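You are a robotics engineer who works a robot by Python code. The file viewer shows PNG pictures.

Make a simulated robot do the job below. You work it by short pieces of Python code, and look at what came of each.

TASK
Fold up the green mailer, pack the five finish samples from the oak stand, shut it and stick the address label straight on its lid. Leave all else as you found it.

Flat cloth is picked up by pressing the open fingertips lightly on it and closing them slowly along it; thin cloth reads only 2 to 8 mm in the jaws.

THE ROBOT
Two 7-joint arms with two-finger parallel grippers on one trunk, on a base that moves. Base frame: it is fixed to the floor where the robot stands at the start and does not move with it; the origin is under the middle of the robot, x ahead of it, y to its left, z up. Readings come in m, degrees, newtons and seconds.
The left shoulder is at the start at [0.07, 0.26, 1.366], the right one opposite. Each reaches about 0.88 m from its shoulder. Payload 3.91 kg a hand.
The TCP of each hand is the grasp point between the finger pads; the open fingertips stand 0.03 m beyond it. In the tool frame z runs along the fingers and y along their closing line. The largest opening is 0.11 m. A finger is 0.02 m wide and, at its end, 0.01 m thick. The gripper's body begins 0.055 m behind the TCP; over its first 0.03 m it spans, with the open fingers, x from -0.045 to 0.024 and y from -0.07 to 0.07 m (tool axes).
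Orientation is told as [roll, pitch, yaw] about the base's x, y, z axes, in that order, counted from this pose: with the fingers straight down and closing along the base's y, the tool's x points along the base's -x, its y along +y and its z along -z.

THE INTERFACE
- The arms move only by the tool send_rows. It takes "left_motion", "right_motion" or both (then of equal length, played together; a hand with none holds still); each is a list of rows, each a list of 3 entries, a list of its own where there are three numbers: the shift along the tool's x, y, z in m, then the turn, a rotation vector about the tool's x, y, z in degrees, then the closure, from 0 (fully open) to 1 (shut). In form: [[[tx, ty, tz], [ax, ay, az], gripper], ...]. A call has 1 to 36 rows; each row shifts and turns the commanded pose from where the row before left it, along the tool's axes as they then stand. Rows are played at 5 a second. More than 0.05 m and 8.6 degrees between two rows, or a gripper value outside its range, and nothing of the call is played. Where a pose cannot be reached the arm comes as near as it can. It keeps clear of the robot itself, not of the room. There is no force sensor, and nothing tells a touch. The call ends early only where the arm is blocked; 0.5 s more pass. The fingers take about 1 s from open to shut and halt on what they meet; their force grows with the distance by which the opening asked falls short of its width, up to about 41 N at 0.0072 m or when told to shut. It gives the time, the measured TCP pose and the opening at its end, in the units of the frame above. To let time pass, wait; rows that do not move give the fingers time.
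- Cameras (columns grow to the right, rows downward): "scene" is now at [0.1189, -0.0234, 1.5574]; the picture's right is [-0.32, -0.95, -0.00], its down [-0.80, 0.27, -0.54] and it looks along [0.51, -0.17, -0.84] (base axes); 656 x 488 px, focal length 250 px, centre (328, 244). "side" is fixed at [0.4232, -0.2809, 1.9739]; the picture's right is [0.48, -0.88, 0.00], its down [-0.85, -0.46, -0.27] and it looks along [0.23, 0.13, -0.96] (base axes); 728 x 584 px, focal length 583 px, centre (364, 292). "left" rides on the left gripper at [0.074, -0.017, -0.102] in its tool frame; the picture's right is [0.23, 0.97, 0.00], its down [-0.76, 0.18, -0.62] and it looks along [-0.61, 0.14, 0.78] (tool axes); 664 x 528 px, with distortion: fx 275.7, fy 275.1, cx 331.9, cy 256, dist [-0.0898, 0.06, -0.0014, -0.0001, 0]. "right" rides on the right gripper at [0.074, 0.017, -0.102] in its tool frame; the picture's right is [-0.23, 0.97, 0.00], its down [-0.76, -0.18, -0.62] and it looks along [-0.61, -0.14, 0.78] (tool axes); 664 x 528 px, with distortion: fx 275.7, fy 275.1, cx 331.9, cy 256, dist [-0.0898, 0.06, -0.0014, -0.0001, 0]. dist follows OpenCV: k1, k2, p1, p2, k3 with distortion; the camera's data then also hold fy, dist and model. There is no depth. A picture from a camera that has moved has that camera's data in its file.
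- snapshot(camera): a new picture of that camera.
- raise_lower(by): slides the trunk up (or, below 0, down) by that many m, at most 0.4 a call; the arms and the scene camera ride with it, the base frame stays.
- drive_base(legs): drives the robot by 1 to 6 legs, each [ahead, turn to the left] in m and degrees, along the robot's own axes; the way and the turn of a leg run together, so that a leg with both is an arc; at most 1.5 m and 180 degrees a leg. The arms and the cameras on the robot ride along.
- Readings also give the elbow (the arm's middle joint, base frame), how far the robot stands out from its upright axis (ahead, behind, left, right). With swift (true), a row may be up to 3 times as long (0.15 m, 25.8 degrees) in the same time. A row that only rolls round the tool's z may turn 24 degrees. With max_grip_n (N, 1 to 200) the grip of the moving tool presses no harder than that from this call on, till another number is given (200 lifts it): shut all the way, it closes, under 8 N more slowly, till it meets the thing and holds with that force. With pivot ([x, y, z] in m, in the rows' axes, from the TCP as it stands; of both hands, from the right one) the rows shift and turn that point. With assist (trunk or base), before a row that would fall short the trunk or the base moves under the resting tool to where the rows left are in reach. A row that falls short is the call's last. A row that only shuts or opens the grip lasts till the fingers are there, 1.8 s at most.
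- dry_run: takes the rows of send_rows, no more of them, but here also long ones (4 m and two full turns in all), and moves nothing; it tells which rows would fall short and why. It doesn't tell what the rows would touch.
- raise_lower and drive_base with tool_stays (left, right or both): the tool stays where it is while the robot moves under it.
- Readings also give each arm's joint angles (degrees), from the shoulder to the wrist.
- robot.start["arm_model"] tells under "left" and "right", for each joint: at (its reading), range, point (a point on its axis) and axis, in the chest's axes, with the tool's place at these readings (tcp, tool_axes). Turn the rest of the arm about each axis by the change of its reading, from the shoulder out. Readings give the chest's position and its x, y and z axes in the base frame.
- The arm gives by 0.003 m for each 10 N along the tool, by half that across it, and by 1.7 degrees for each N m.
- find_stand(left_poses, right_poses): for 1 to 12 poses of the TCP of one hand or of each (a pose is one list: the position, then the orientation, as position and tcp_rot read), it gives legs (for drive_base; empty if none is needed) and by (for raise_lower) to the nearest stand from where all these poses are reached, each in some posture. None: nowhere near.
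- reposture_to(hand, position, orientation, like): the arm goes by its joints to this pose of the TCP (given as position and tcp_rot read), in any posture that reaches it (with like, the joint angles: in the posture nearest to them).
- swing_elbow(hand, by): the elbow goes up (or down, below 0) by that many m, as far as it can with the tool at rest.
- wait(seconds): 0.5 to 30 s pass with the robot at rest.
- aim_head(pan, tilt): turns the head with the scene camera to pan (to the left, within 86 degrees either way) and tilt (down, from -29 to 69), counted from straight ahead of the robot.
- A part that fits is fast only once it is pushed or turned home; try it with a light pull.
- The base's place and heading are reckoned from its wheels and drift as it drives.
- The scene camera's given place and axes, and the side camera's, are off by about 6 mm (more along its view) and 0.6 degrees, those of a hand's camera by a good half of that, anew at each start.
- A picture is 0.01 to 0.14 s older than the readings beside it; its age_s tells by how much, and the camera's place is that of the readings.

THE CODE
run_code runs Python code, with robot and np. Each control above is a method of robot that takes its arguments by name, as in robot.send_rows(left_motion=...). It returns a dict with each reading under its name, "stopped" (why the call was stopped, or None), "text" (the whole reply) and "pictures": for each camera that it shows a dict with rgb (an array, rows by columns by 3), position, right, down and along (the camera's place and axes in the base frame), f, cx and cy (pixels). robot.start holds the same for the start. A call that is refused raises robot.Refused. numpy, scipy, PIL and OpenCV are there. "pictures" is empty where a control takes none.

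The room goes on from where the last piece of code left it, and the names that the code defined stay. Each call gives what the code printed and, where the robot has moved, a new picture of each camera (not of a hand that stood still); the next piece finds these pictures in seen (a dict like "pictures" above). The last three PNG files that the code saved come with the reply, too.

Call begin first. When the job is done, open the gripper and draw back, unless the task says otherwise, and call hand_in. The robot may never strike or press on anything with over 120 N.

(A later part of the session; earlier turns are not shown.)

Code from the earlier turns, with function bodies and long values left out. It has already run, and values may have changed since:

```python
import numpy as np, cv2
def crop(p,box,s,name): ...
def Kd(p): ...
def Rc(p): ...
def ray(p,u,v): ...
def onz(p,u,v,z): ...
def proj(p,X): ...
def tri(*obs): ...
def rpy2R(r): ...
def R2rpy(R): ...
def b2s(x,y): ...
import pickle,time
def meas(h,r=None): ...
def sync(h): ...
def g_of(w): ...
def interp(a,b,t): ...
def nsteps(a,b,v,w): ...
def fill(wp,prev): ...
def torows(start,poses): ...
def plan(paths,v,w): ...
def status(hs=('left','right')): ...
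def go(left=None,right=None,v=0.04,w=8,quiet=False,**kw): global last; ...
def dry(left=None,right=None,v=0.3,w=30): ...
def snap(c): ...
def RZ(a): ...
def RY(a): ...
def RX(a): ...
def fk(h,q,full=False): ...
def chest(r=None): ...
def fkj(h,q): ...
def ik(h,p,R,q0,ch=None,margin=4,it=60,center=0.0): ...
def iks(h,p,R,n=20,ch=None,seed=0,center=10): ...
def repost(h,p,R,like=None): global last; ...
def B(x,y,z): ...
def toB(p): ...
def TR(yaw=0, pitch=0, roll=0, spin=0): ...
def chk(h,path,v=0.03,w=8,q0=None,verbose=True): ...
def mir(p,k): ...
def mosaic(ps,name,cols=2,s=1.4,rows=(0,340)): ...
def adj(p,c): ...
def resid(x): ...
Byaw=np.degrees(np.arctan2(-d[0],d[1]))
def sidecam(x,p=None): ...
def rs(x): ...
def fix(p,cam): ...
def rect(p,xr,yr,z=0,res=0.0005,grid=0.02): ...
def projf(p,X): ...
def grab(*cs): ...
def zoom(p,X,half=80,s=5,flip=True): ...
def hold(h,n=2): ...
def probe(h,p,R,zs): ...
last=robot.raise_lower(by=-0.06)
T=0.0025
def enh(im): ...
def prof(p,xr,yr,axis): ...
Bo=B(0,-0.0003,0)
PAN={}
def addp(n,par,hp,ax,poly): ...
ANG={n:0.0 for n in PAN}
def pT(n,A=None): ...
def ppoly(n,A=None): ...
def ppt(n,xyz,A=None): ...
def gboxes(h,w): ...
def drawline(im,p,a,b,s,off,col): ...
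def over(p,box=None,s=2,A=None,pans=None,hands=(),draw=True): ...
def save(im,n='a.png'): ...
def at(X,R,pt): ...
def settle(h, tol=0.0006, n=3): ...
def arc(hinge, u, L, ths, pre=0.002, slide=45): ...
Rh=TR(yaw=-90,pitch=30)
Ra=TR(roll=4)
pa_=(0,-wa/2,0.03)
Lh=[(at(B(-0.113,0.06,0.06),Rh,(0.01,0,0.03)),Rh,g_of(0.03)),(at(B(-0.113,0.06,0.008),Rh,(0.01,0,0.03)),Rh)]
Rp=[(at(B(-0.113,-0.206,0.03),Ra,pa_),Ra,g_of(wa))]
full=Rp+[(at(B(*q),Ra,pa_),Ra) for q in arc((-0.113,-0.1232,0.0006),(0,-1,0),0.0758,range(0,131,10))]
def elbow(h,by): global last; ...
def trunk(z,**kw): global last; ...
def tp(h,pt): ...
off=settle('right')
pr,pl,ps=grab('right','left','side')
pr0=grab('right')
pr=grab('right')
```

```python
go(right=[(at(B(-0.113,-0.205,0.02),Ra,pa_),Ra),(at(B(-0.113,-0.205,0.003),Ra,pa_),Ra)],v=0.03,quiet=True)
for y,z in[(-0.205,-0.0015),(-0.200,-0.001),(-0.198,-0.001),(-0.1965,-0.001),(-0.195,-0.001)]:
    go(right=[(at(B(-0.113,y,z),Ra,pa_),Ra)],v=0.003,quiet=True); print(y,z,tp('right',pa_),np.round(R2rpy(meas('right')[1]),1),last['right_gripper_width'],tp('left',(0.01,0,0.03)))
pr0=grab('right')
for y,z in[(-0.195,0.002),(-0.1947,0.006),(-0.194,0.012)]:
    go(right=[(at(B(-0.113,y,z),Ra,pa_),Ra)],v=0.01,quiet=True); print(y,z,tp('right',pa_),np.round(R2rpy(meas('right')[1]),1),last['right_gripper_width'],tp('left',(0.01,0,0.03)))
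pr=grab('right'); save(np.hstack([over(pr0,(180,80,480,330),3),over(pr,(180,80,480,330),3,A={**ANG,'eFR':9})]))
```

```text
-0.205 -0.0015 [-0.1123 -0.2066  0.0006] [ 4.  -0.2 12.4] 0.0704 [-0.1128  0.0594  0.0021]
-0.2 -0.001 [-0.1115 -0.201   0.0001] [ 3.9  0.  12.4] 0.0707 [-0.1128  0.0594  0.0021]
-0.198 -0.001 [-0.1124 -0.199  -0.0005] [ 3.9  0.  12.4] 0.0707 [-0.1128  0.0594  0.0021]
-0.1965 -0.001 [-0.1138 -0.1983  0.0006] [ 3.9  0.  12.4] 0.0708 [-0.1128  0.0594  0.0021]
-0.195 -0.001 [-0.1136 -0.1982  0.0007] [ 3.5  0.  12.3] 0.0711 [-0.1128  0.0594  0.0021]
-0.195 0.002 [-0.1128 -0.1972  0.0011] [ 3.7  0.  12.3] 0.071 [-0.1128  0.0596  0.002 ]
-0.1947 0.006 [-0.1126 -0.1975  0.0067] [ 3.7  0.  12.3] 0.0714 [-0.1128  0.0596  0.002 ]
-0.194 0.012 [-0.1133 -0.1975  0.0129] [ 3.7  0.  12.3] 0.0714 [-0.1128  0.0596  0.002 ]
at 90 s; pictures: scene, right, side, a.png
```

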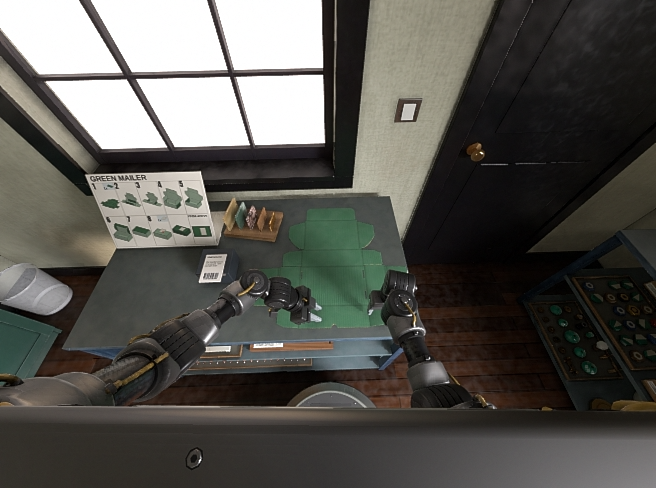

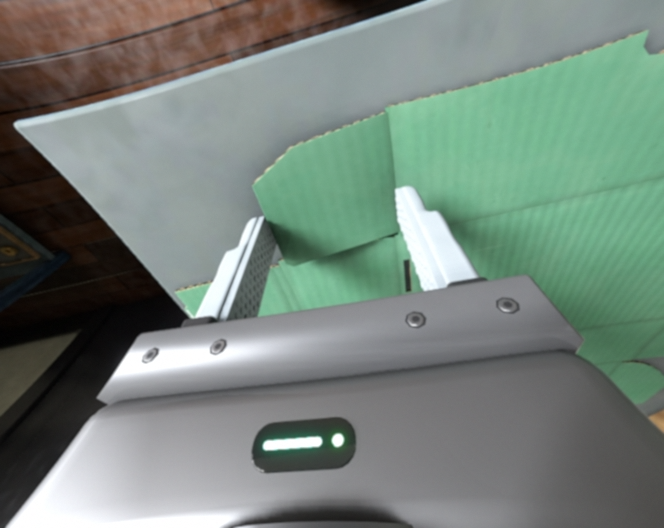

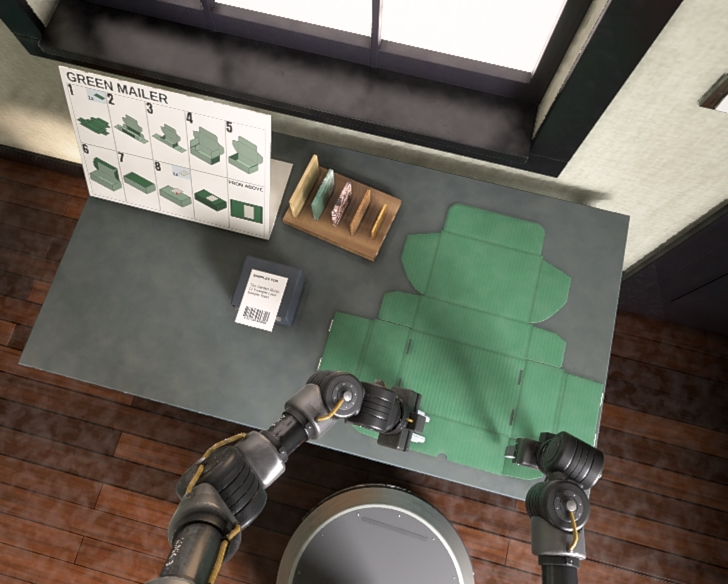

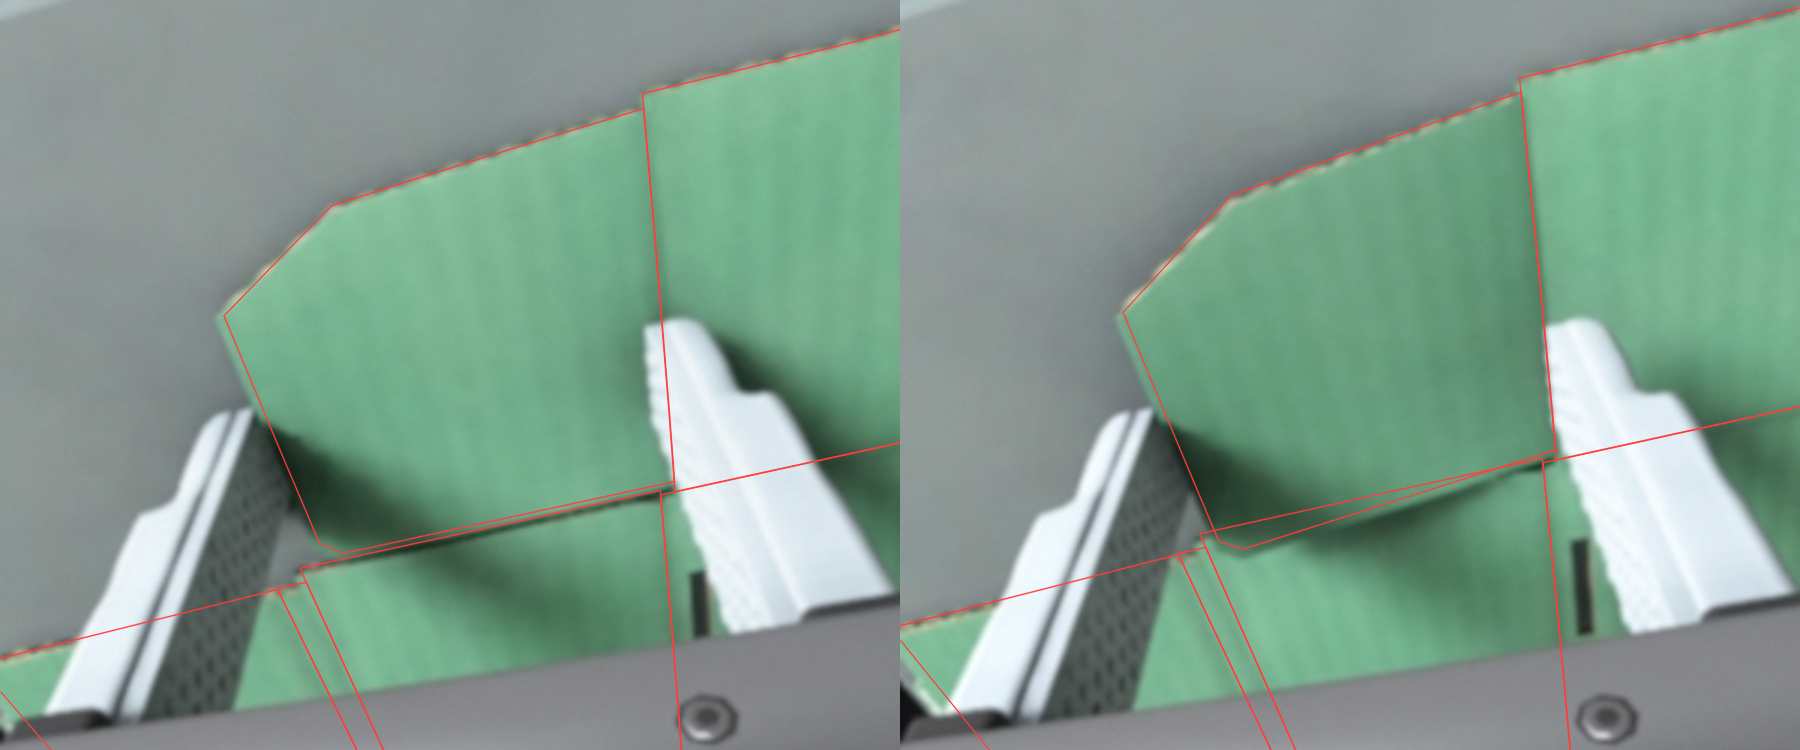

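```python
go(right=[(at(B(*q),Ra,pa_),Ra) for q in arc((-0.113,-0.1232,0.0003),(0,-1,0),0.0758,[15,22,30,38,45,55,65,78,90],pre=0.004)]); print(tp('right',pa_))
pr0=grab('right')
go(right=[(at(B(-0.113,-0.19,0.056),Ra,pa_),Ra,0.0)],v=0.015)
pr=grab('right'); save(np.hstack([over(pr0,(180,80,480,330),3,A={**ANG,'eFR':90}),over(pr,(180,80,480,330),3,A={**ANG,'eFR':60})]))
```

```text
right p [ 0.5808 -0.5092  0.8605] rpy [ 0.8 -0.5 11.8] w 0.0724 err mm [ 3.3 -5.5 13.9] deg 3.2 q [8.5, -3.1, -29.0, 85.3, 27.8, -94.2, 0.2]
[-0.1108 -0.1322  0.0697]
right p [ 0.5915 -0.5663  0.8505] rpy [ 4.2  0.  12.4] w 0.1098 err mm [0.3 1.5 1.8] deg 0.4 q [4.7, -4.3, -13.5, 88.0, 22.5, -92.9, -10.3]
at 93 s; pictures: scene, right, side, a.png
```

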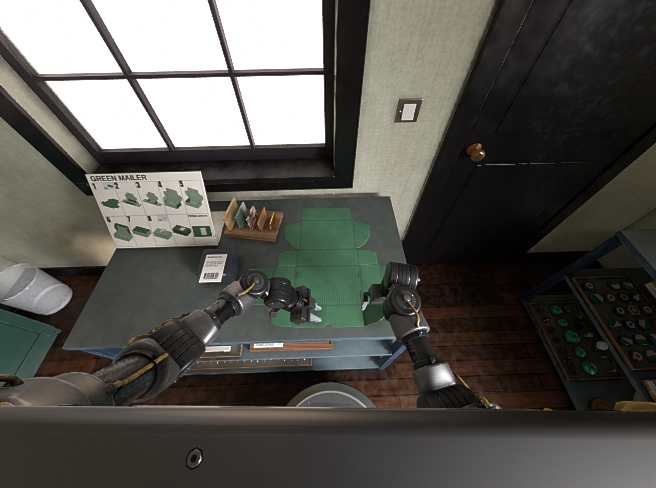

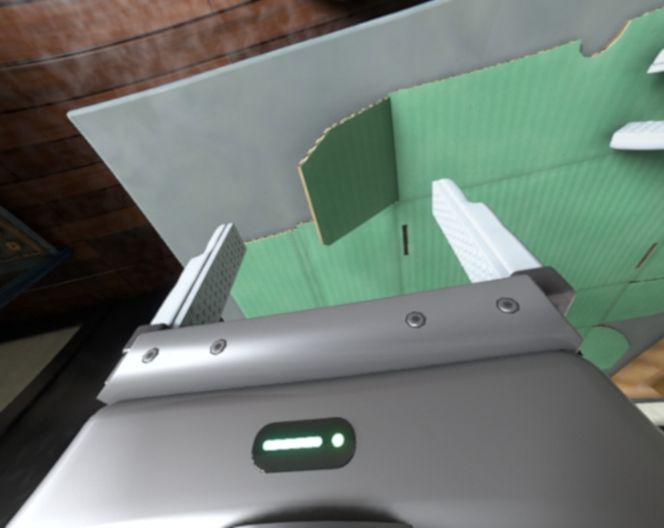

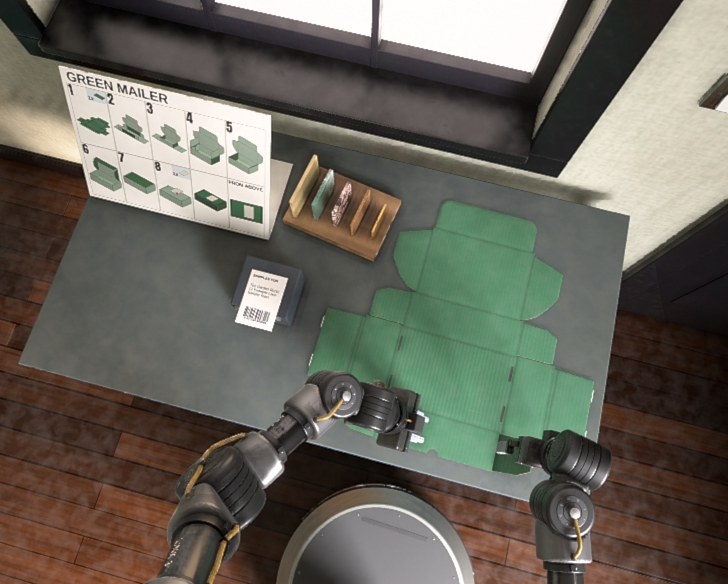

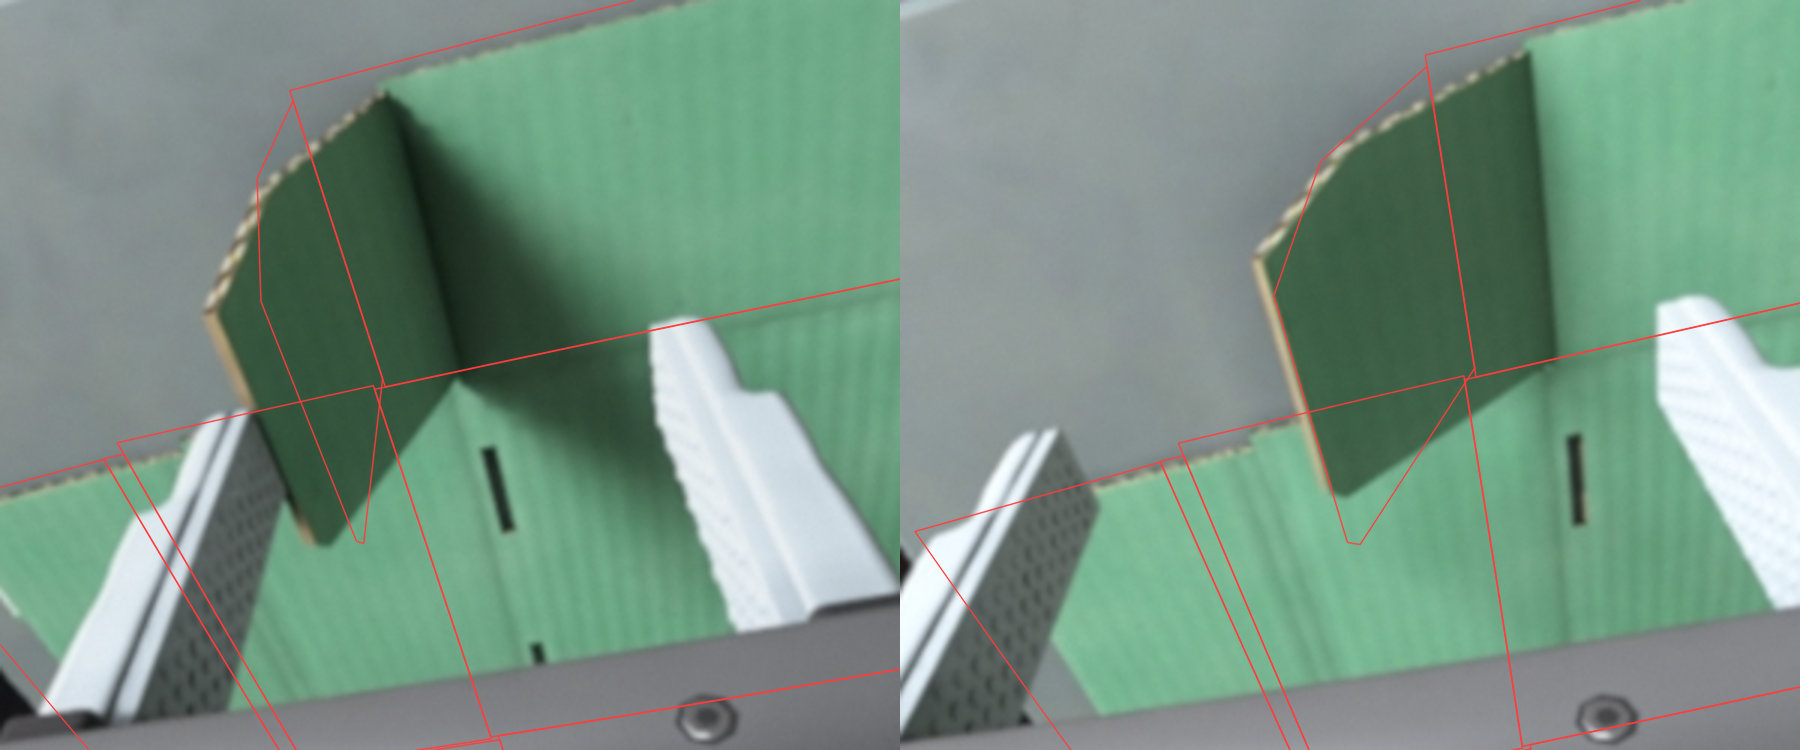

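```python
from scipy.ndimage import map_coordinates
from scipy.optimize import minimize
SL=[np.array([[x0,g*117.9,2.5],[x1,g*117.9,2.5],[x1,g*121.8,2.5],[x0,g*121.8,2.5]])/1000 for g in(1,-1) for x0,x1 in((-59.2,-26.5),(26.5,59.2))]
def samples(poly,step=0.006):
    Xs=[];Ts=[]
    for i in range(len(poly)):
        a,b=poly[i],poly[(i+1)%len(poly)]; L_=np.linalg.norm(b-a); k=max(1,int(L_/step))
        Xs.append(a+((np.arange(k)+.5)/k)[:,None]*(b-a)); Ts.append(np.tile((b-a)/L_,(k,1)))
    return np.vstack(Xs),np.vstack(Ts)
SMP={n:samples(PAN[n][3]) for n in PAN}
sl=[samples(q,0.002) for q in SL]; SMP['base']=(np.vstack([SMP['base'][0]]+[a for a,b in sl]),np.vstack([SMP['base'][1]]+[b for a,b in sl]))
def allT(A,bo,by):
    out={}
    for n,(par,hp,ax,poly) in PAN.items():
        if par is None: out[n]=(RZ(by),np.array(bo,float)); continue
        R,t=out[par]; Ri=cv2.Rodrigues(ax*np.radians(A[n]))[0]; out[n]=(R@Ri,R@(hp-Ri@hp)+t)
    return out
def inpoly(Q,poly):
    a=poly[:,:2]; b=np.roll(a,-1,0); d=b-a; d=d/np.linalg.norm(d,axis=1)[:,None]
    c=d[None,:,0]*(Q[:,None,1]-a[None,:,1])-d[None,:,1]*(Q[:,None,0]-a[None,:,0])
    return (c>0.001).all(1)|(c<-0.001).all(1)
def prep(p,sig=1.2):
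    if p.get('_sig')!=sig:
        I=cv2.GaussianBlur(np.log(p['rgb'].astype(np.float32)+12),(0,0),sig); p['_gx']=cv2.Sobel(I,cv2.CV_32F,1,0)/8*sig; p['_gy']=cv2.Sobel(I,cv2.CV_32F,0,1)/8*sig; p['_sig']=sig; p['_R']=Rc(p)
def handocc(Xw,o,hs):
    vis=np.ones(len(Xw),bool)
    for h,(tp_,R,w) in hs.items():
        ol=(o-tp_)@R; D=(Xw-tp_)@R-ol; D[np.abs(D)<1e-9]=1e-9
        for bx in gboxes(h,w):
            lo=np.array([b[0] for b in bx])-0.001;hi=np.array([b[1] for b in bx])+0.001
            if (ol>lo-0.01).all() and (ol<hi+0.01).all(): continue
            t1=(lo-ol)/D;t2=(hi-ol)/D; tn=np.minimum(t1,t2).max(1);tf=np.maximum(t1,t2).min(1); vis&=~((tn<tf)&(tn<1)&(tf>0))
    return vis
def grab(*cs):
    out=[]
    for c in cs:
        p=fix(snap(c),c); p['hs']={h:(*meas(h),last[h+'_gripper_width']) for h in('left','right')}; out.append(p)
    return out if len(out)>1 else out[0]
def visible(p,Xw,own,TT):
    o=np.array(p['position']); vis=handocc(Xw,o,p.get('hs',{}))
    for k,(m,(R,t)) in enumerate(TT.items()):
        ol=(o-t)@R; Xl=(Xw-t)@R; dz=Xl[:,2]-ol[2]; dz[np.abs(dz)<1e-9]=1e-9; s_=(0.00125-ol[2])/dz
        c=(s_>0)&((1-s_)*np.linalg.norm(Xl-ol,axis=1)>0.004)&(own!=k)&vis
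        if c.any(): idx=np.where(c)[0]; vis[idx[inpoly(ol+(Xl[idx]-ol)*s_[idx,None],PAN[m][3])]]=False
    return vis
def desc(n):
    return [n]+[d for m in PAN if PAN[m][0]==n for d in desc(m)]
def score(ps,A,bo,by,pans=None,sig=1.2,cap=0.06):
    TT=allT(A,bo,by); keys=list(TT); pans=pans or keys
    Xw=np.vstack([SMP[n][0]@TT[n][0].T+TT[n][1] for n in pans]); Tw=np.vstack([SMP[n][1]@TT[n][0].T for n in pans]); own=np.concatenate([np.full(len(SMP[n][0]),keys.index(n)) for n in pans]); tot=0
    for p in ps:
        prep(p,sig); uv=projf(p,Xw); d=projf(p,Xw+Tw*0.001)-uv; d/=np.linalg.norm(d,axis=1)[:,None]+1e-9; H,Wd=p['rgb'].shape[:2]
        ok=(uv[:,0]>2)&(uv[:,1]>2)&(uv[:,0]<Wd-3)&(uv[:,1]<H-3)&((Xw-p['position'])@p['_R'][:,2]>0.02)
        if not ok.any(): continue
        ok[ok]=visible(p,Xw[ok],own[ok],TT)
        if not ok.any(): continue
        m=uv[ok].astype(np.float32)[None]; gx=cv2.remap(p['_gx'],m[...,0],m[...,1],cv2.INTER_LINEAR)[0];gy=cv2.remap(p['_gy'],m[...,0],m[...,1],cv2.INTER_LINEAR)[0]; d=d[ok]
        gn=np.linalg.norm(-gx*d[:,1:2]+gy*d[:,0:1],axis=1); gt=np.linalg.norm(gx*d[:,0:1]+gy*d[:,1:2],axis=1)
        tot+=np.sum(np.tanh(np.maximum(gn-1.5*gt,0)/cap)-0.12)
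    return tot
def fitbase(ps,pans=None,rng=0.0,sigs=(3,1.2),dyaw=0):
    global Bo,Byaw
    x=np.zeros(3); f=lambda x,sg:-score(ps,ANG,Bo+RZ(Byaw)@np.array([x[0],x[1],0])/1000,Byaw+x[2]/3,pans,sg)
    if rng:
        g=np.arange(-rng*1000,rng*1000+1,6); ys=np.arange(-dyaw,dyaw+.1,2)*3
        x=np.array(min(((a,b,c) for a in g for b in g for c in ys),key=lambda x:f(x,3)),float)
    for sg in sigs: x=minimize(f,x,args=(sg,),method='Nelder-Mead',options=dict(initial_simplex=np.vstack([x,x+np.eye(3)*sg*1.5]),xatol=0.1,fatol=0.05)).x
    Bo=Bo+RZ(Byaw)@np.array([x[0],x[1],0])/1000; Byaw+=x[2]/3; print('base moved mm',np.round(x[:2],1),'deg',round(x[2]/3,2),'->',Bo,round(Byaw,2))
def fitang(ps,n,lo=None,hi=None,pans=None,step=1.5):
    lo=ANG[n]-30 if lo is None else lo; hi=ANG[n]+30 if hi is None else hi
    a=np.arange(lo,hi+.1,step); sc=np.array([score(ps,{**ANG,n:x},Bo,Byaw,pans or desc(n)) for x in a]); b=a[sc.argmax()]
    a2=np.arange(b-step,b+step+.01,step/4); s2=[score(ps,{**ANG,n:x},Bo,Byaw,pans or desc(n)) for x in a2]; ANG[n]=float(a2[np.argmax(s2)])
    far=sc[np.abs(a-b)>8]; print(n,round(ANG[n],1),'score',round(max(s2),1),'next',round(far.max(),1) if len(far) else None)
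t0=time.time()
pr,ps=grab('right','side'); Bo=B(0,0.02,0); ANG['eFR']=42
fitbase([ps],rng=0.006,dyaw=2); fitbase([pr,ps],sigs=(1.2,)); fitang([pr],'eFR',0,90); print(time.time()-t0)
save(over(pr,(100,0,664,350),3),'a.png'); save(over(ps,(290,180,660,500),3),'b.png')
```

```text
base moved mm [ 4.2 -3.5] deg -0.13 -> [ 0.6695 -0.3735  0.7603] 11.92
base moved mm [-0.   0.2] deg -0.11 -> [ 0.6695 -0.3733  0.7603] 11.81
eFR 37.9 score 26.5 next 12.7
3.719877004623413
at 93 s; pictures: a.png, b.png
```

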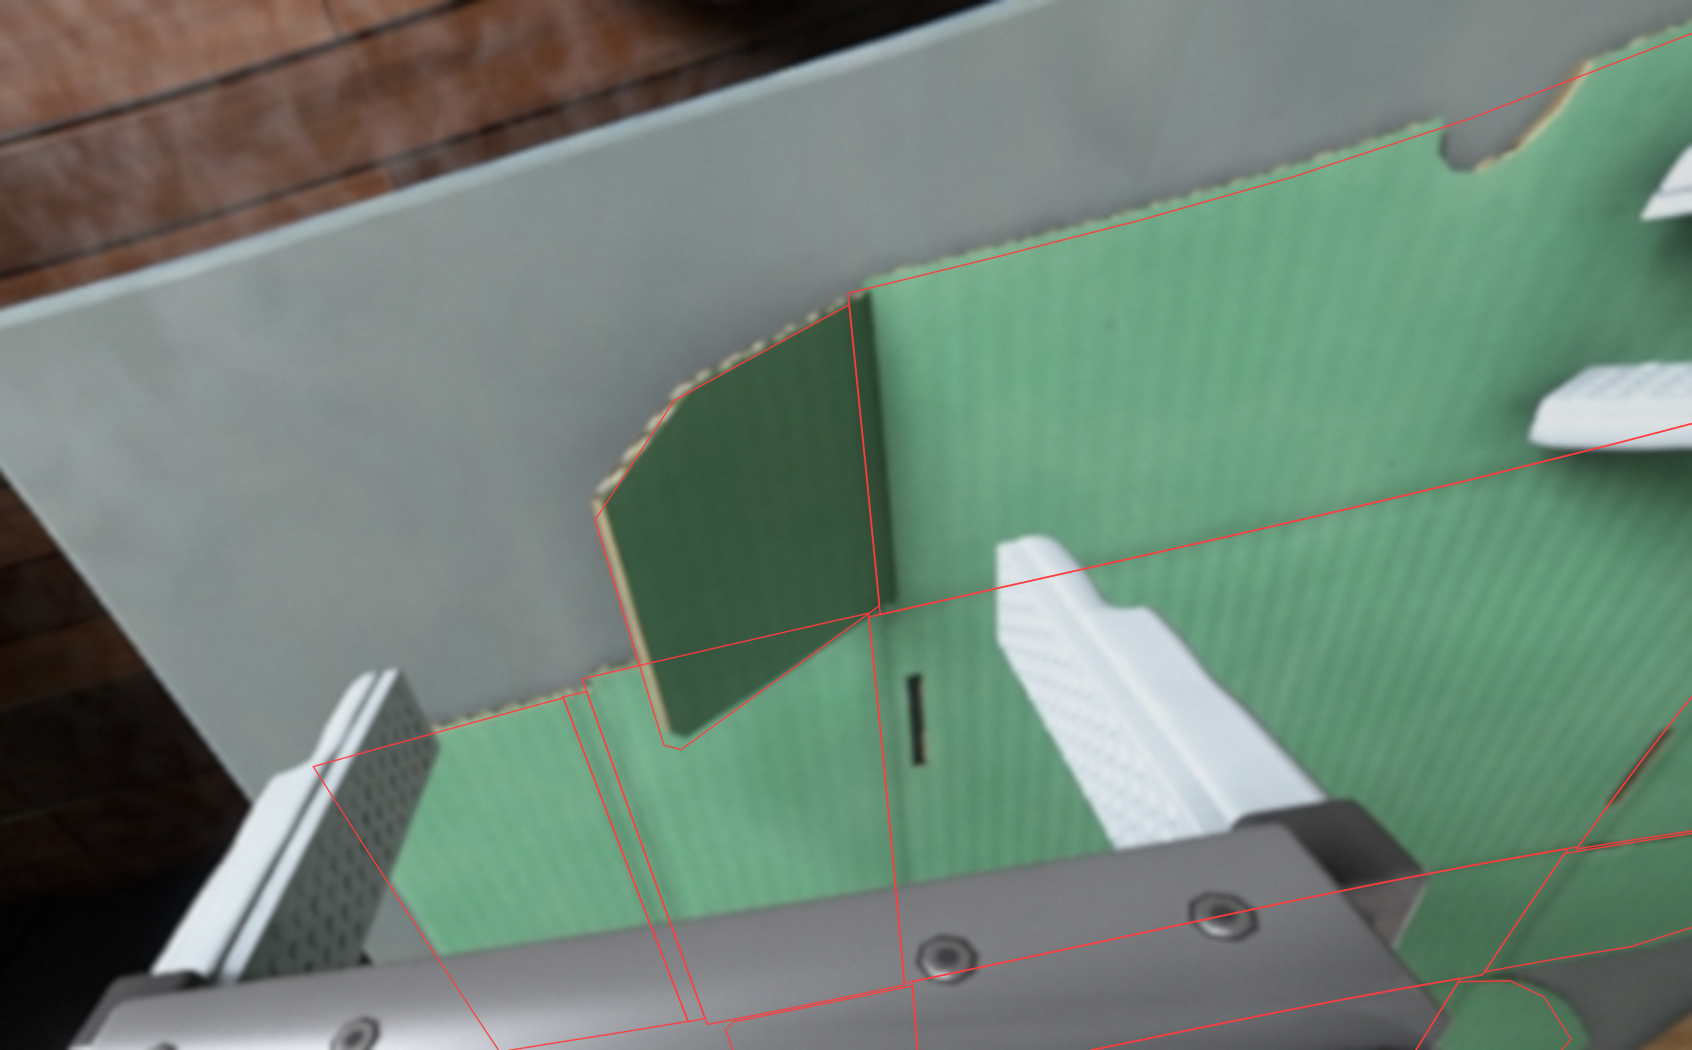

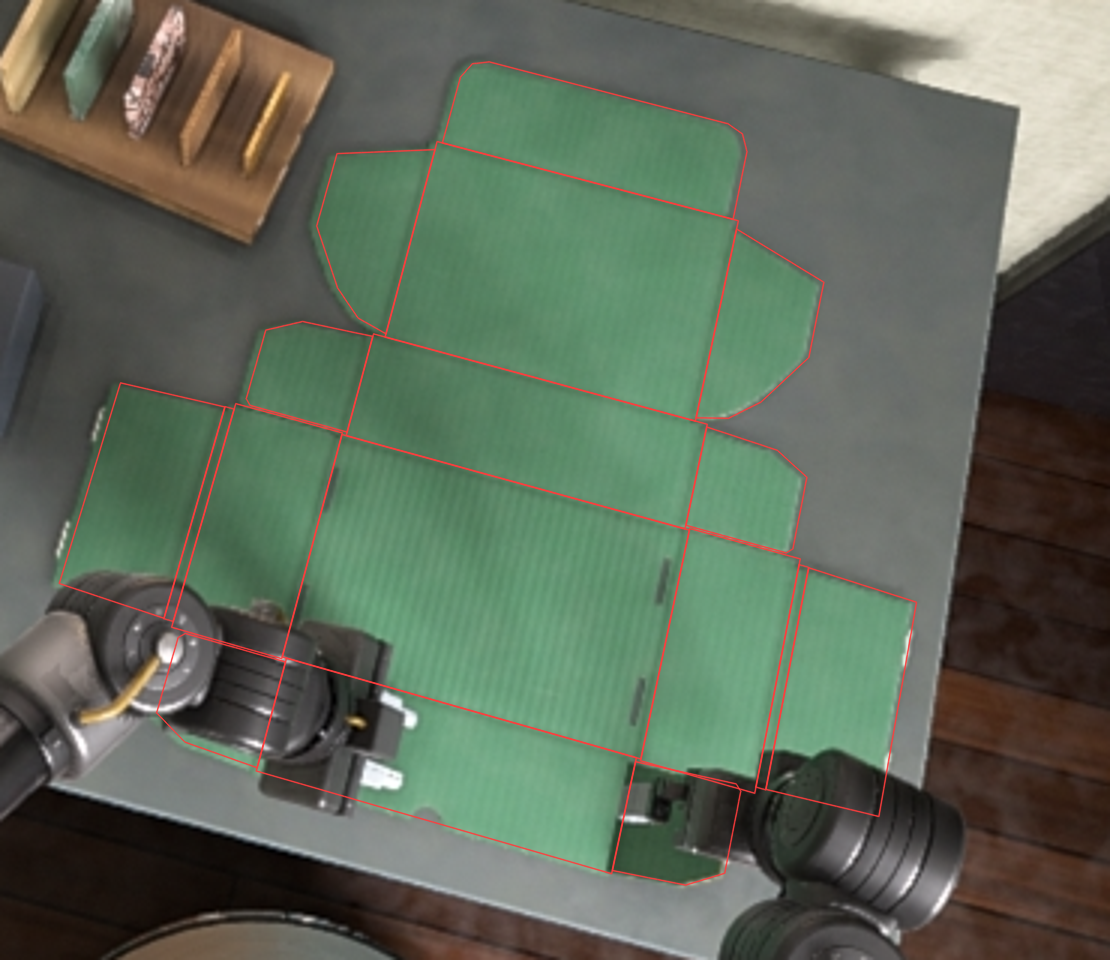

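```python
def prep(p,sig=1.2):
    if p.get('_sig')!=sig:
        Lg=np.log(p['rgb'].astype(np.float32)+12); F=np.dstack([2.5*(Lg[...,1]-0.7*Lg[...,0]-0.3*Lg[...,2]),Lg.mean(2)])
        I=cv2.GaussianBlur(F,(0,0),sig); k=np.hypot(sig,1.0); p['_gx']=cv2.Sobel(I,cv2.CV_32F,1,0)/8*k; p['_gy']=cv2.Sobel(I,cv2.CV_32F,0,1)/8*k; p['_sig']=sig; p['_R']=Rc(p)
score.__defaults__=(None,1.0,0.2)
def slots(p):
    out=[]; TT=allT(ANG,Bo,Byaw)
    for q in SL:
        c=q.mean(0); Xw=np.array([B(c[0]+a,c[1]+b,T) for a in(-.019,0,.019) for b in(-.004,.004)]); uv=projf(p,Xw); H,Wd=p['rgb'].shape[:2]
        if not(visible(p,Xw,np.zeros(6,int),TT).all() and (uv>3).all() and (uv[:,0]<Wd-3).all() and (uv[:,1]<H-3).all()): continue
        im=rect(p,(c[0]-.026,c[0]+.026),(c[1]-.01,c[1]+.01),z=T,res=0.00025,grid=0).astype(np.float32); F=im[...,1]
        k=cv2.blur(F,(15,128),borderType=cv2.BORDER_REPLICATE); k[:60]=1e3;k[-60:]=1e3; i,j=np.unravel_index(k.argmin(),k.shape)
        out.append((c[:2],np.array([c[0]+.026-i*0.00025,c[1]+.01-j*0.00025]),float(k.min()/np.median(F))))
    return out
def showslots(ps):
    for p in ps: print(p['cam'],[(np.round(a*1000).tolist(),np.round((b-a)*1000,1).tolist(),round(c,2)) for a,b,c in slots(p)])
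for p in(pr,ps): p.pop('_sig')
fitbase([ps],rng=0.006,dyaw=0,sigs=(2,1)); showslots([pr,ps]); fitbase([pr],sigs=(1.0,)); fitang([pr],'eFR',0,90); showslots([pr,ps])
save(over(pr,(100,0,664,350),2.5),'a.png')
```

```text
base moved mm [-0.3  4.7] deg 0.12 -> [ 0.6683 -0.3688  0.7603] 11.93
right [([-43.0, -120.0], [-1.5, -0.5], 0.44)]
side [([43.0, 120.0], [-1.3, -0.5], 0.76), ([-43.0, -120.0], [-2.0, -0.8], 0.73), ([43.0, -120.0], [-2.8, -0.8], 0.72)]
base moved mm [-1.8  0.2] deg 0.11 -> [ 0.6665 -0.369   0.7603] 12.04
eFR 35.6 score 26.8 next 18.4
right [([-43.0, -120.0], [0.0, -0.5], 0.45)]
side [([43.0, 120.0], [0.7, -0.7], 0.76), ([-43.0, -120.0], [-0.5, -1.0], 0.73), ([43.0, -120.0], [-1.3, -1.0], 0.72)]
at 93 s; pictures: a.png
```

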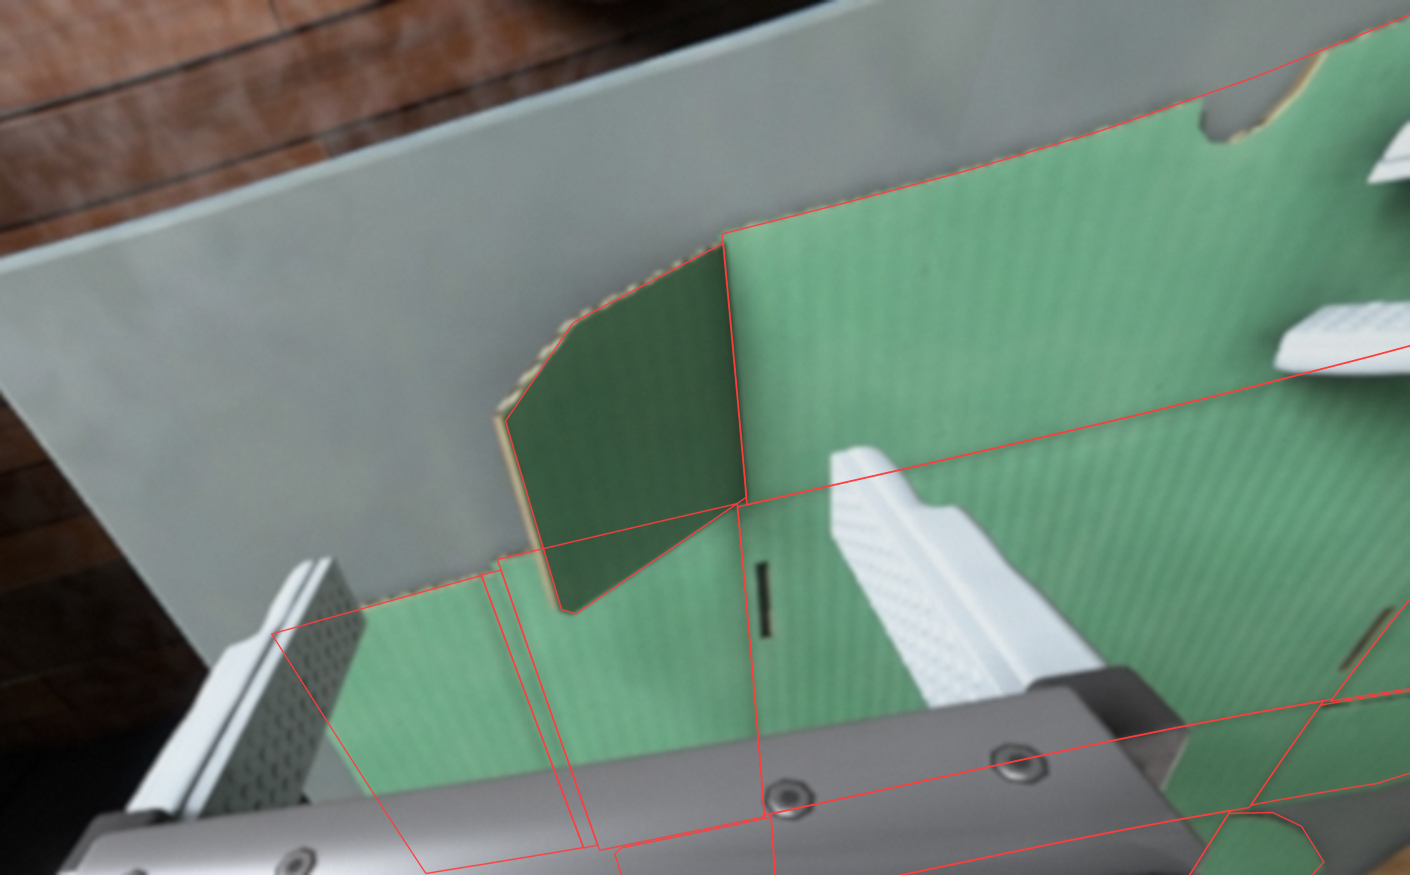

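```python
def sweep(hinge,u,L,ths,d0=0.025,d1=0.016):
    # fingertip points that carry a raised panel on: the pad meets the edge d above the tip and slips upward only
    out=[];hinge=np.array(hinge,float);u=np.array(u,float);t0=min(ths[0],80)
    for th in ths:
        a=np.radians(th); d=d0+(d1-d0)*np.clip((th-t0)/(90-t0),0,1)
        if th<=90: x,z=L*np.cos(a)+0.00125*np.sin(a)+d*0.07,L*np.sin(a)-d
        else: x,z=(L-d)*np.cos(a)+0.00125*np.sin(a),(L-d)*np.sin(a)
        out.append(hinge+u*x+np.array([0,0,z+0.00125]))
    return out
wa=0.06; pa_=(0,-wa/2,0.03)
pts=sweep((-0.113,-0.1232,0),(0,-1,0),0.0762,[36,45,55,65,75,85,95,103,110])
go(right=[(at(B(-0.113,-0.2,0.056),Ra,pa_),Ra,g_of(wa)),(None,None,None),(at(B(*(pts[0]+[0,-0.008,0])),Ra,pa_),Ra)],v=0.02,quiet=True)
go(right=[(at(B(*q),Ra,pa_),Ra) for q in pts],v=0.02)
pr0=grab('right'); ANG['eFR']=110; fitang([pr0],'eFR'); showslots([pr0]); i0=over(pr0,(180,80,480,330),3)
go(right=[(at(B(-0.113,-0.16,0.06),Ra,pa_),Ra,0.0)],v=0.015)
pr=grab('right'); fitang([pr],'eFR',40,120); save(np.hstack([i0,over(pr,(180,80,480,330),3)]))
```

```text
right p [ 0.5722 -0.468   0.8497] rpy [ 4.  -0.2 12.3] w 0.0601 err mm [ 0.4 -1.1 -0.4] deg 0.3 q [7.9, -7.9, -26.5, 81.7, 21.2, -90.4, 4.4]
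eFR 110.8 score 18.7 next 2.1
right []
right p [ 0.5846 -0.5249  0.8531] rpy [ 4.2  0.1 12.3] w 0.1102 err mm [ 1.1 -3.1  0.8] deg 0.3 q [5.9, -5.3, -19.0, 86.5, 18.8, -92.8, -1.0]
eFR 70.0 score 22.0 next 9.2
at 99 s; pictures: scene, right, side, a.png
```

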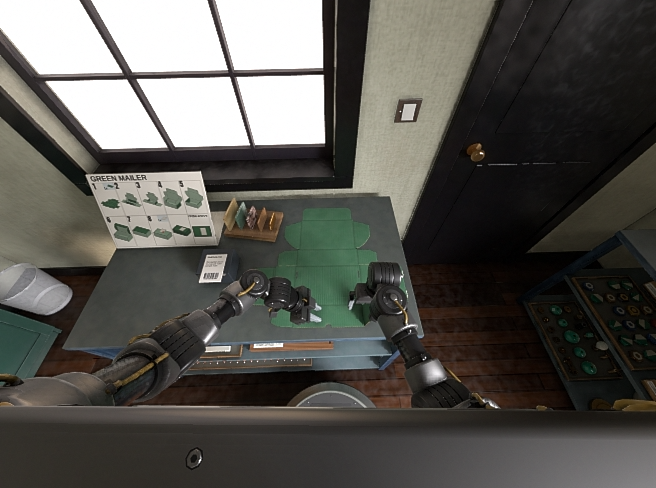

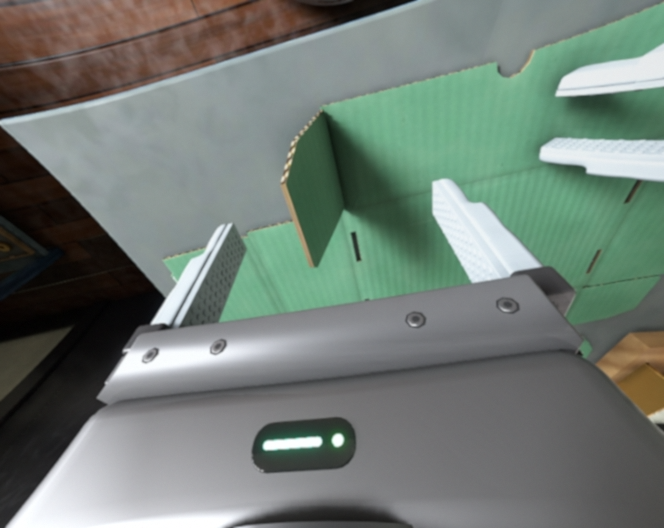

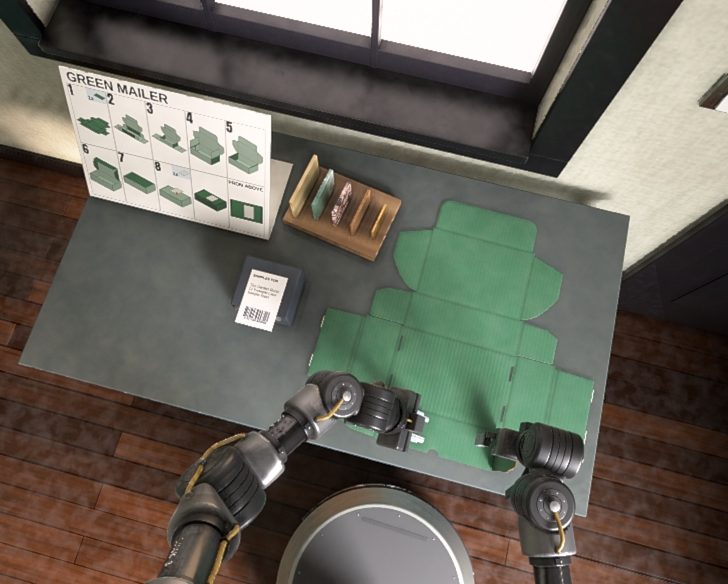

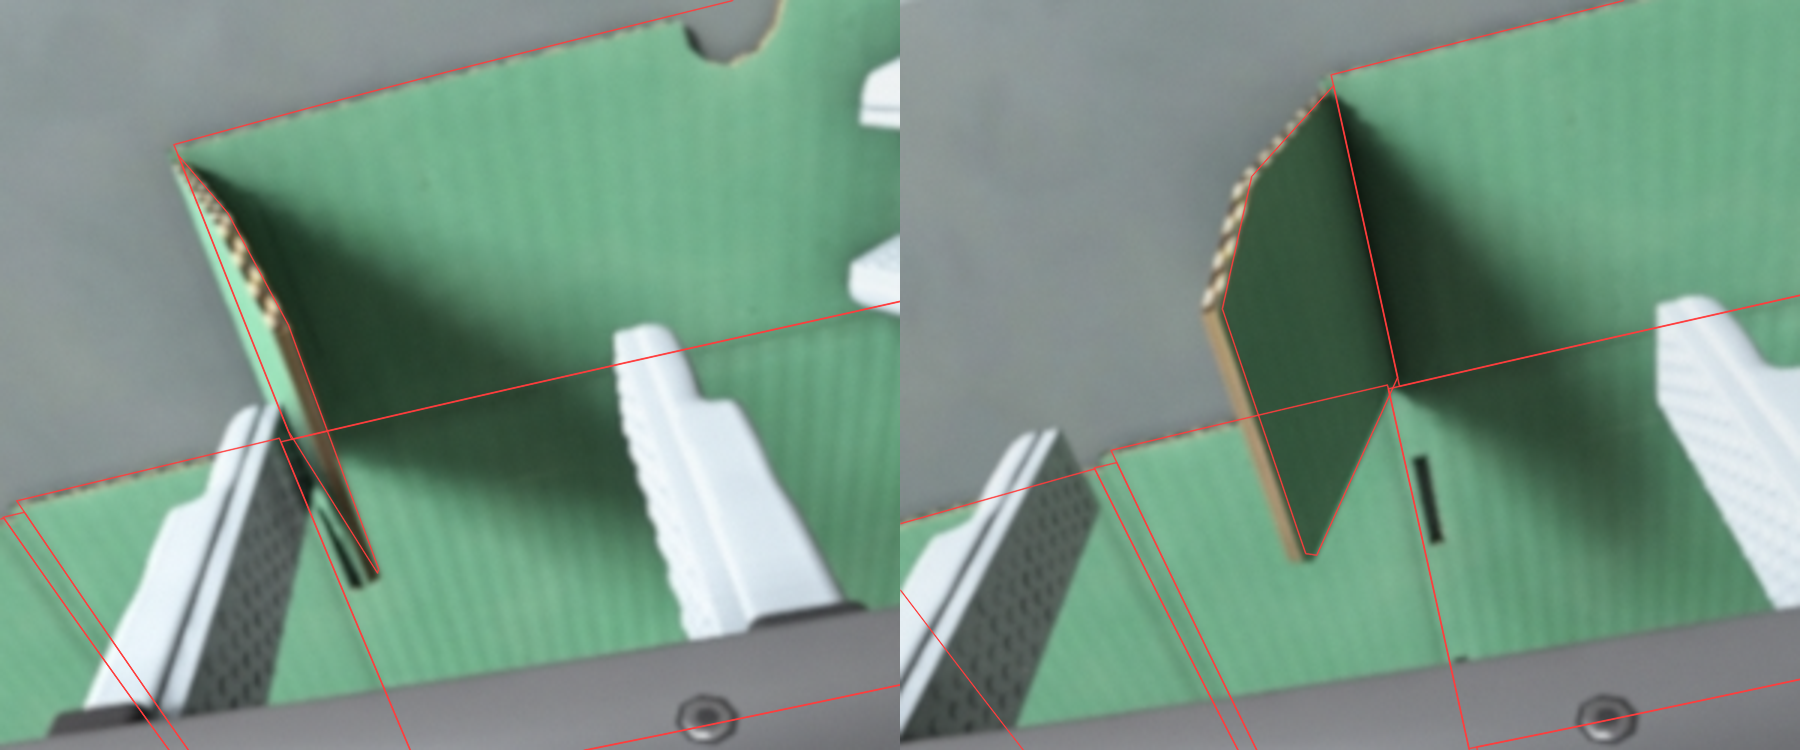

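```python
pts=sweep((-0.113,-0.1232,0),(0,-1,0),0.0762,[70,80,90,100,110,120,130],d0=0.02)
go(right=[(at(B(*(pts[0]+[0,-0.008,0])),Ra,pa_),Ra,g_of(wa)),(None,None,None),(None,None,None)],v=0.02,quiet=True)
go(right=[(at(B(*q),Ra,pa_),Ra) for q in pts],v=0.02)
go(right=[(at(B(-0.113,-0.115,0.06),Ra,pa_),Ra),(at(B(-0.113,-0.15,0.06),Ra,pa_),Ra),(at(B(-0.113,-0.15,0.10),Ra,pa_),Ra,0.0)],v=0.015)
pr=grab('right'); fitang([pr],'eFR',40,120); i0=over(pr,(180,80,480,330),3)
last=robot.wait(seconds=15)
pr=grab('right'); fitang([pr],'eFR',40,120); save(np.hstack([i0,over(pr,(180,80,480,330),3)]))
```

```text
right p [ 0.5679 -0.4501  0.8403] rpy [ 3.9 -0.1 12.3] w 0.0601 err mm [-0.1 -1.2  0.6] deg 0.3 q [8.5, -8.5, -26.0, 78.7, 9.0, -88.4, 16.3]
right p [ 0.5807 -0.5129  0.8947] rpy [ 4.   0.  12.3] w 0.11 err mm [-0.7 -0.8  2.4] deg 0.3 q [6.0, -5.1, -18.9, 93.8, 6.6, -100.0, 11.2]
eFR 86.5 score 25.9 next 12.7
eFR 86.9 score 25.5 next 12.4
at 119 s; pictures: scene, right, side, a.png
```

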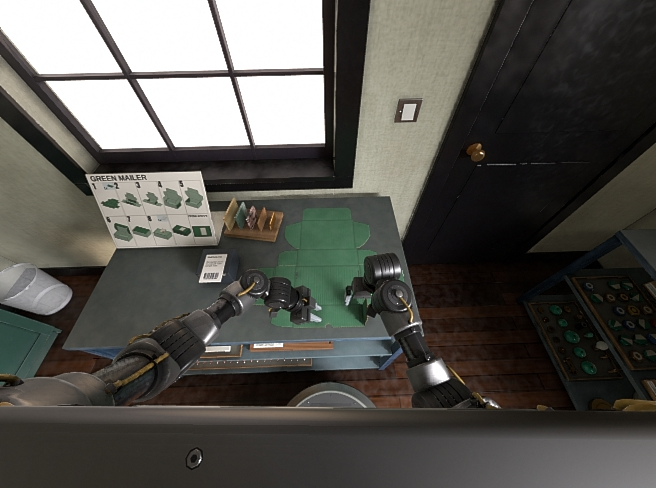

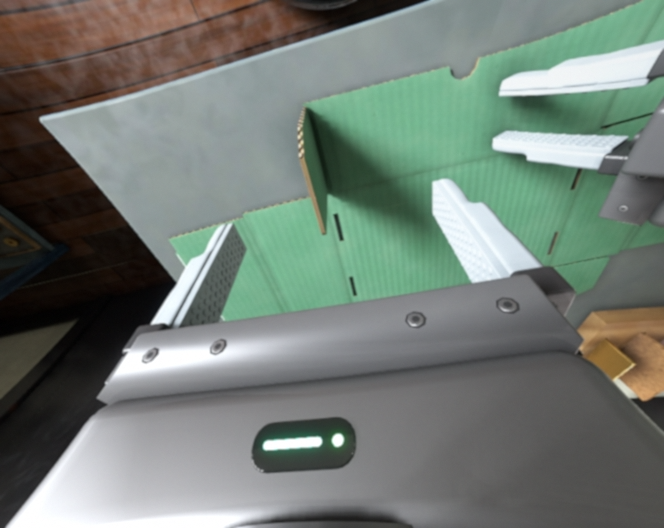

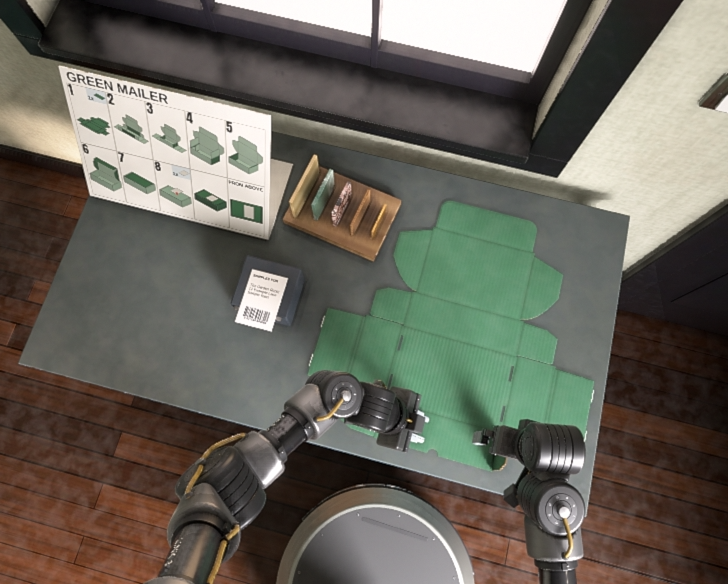

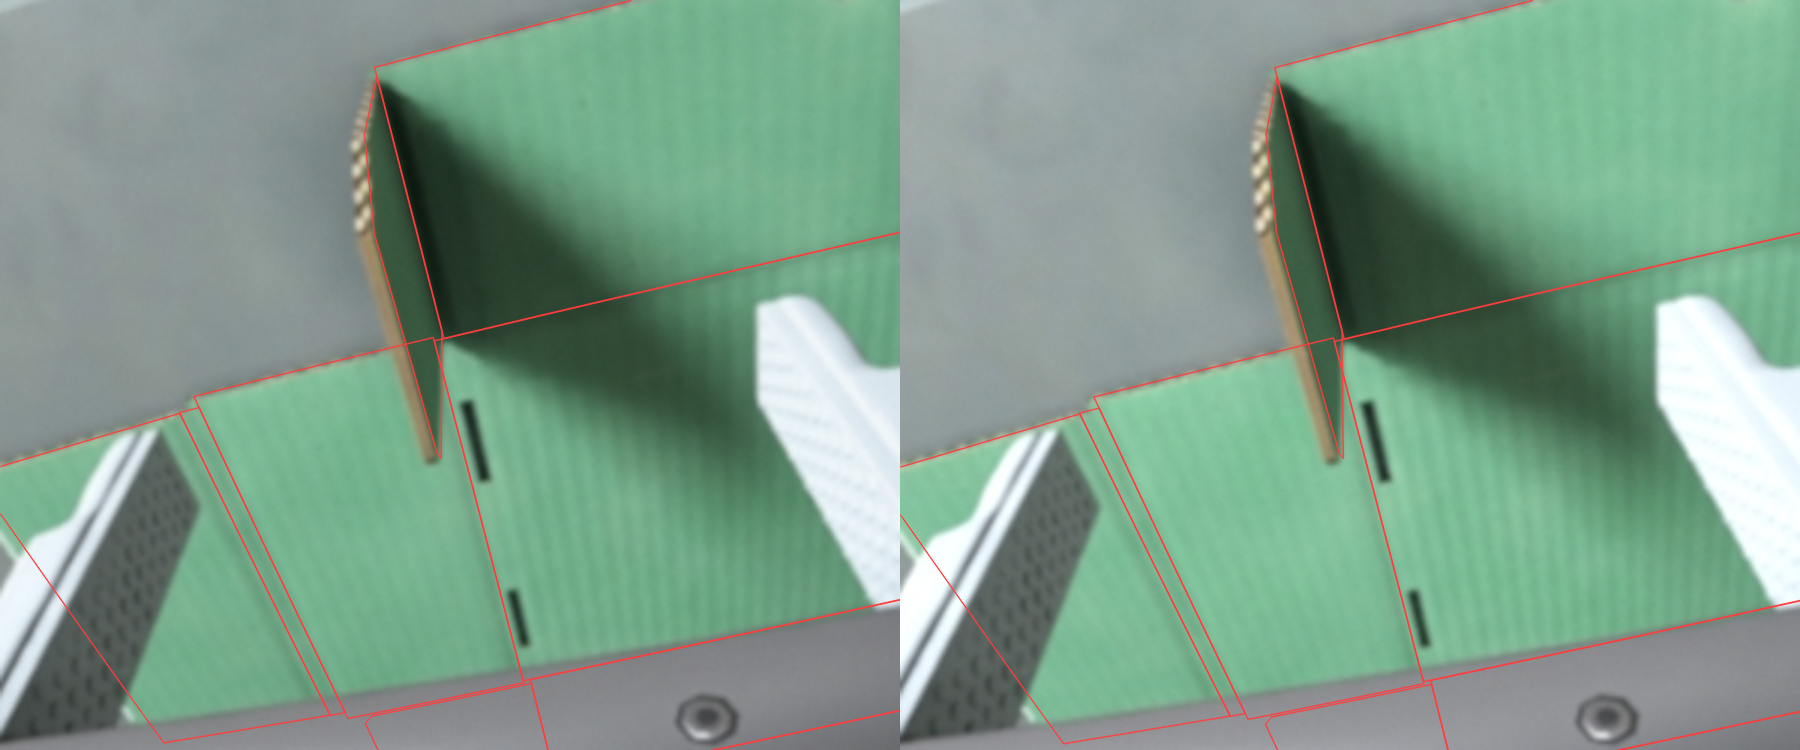

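```python
Rv=TR(); pc=(0,-0.008,0.03)
def face(hinge,u,r,ths,side=1):
    # points on a panel's outer (side=1) or inner (side=-1) face at radius r
    hinge=np.array(hinge,float);u=np.array(u,float);z=np.array([0,0,1.])
    return [hinge+z*0.00125+r*(u*np.cos(a)+z*np.sin(a))+side*0.00125*(u*np.sin(a)-z*np.cos(a)) for a in np.radians(ths)]
pts=face((-0.113,-0.1232,0),(0,-1,0),0.058,[97,85,72,60,48,36,24,12,4,0],-1)
path=[(at(B(-0.113,-0.15,0.105),Rv,pc),Rv,0.0),(at(B(-0.113,-0.105,0.105),Rv,pc),Rv,0.0),(None,None,1.0)]
dry(right=path+[(at(B(*q),Rv,pc),Rv) for q in pts],v=0.05,w=8)
```

```text
every row is in reach
at 119 s; pictures: scene, side
```

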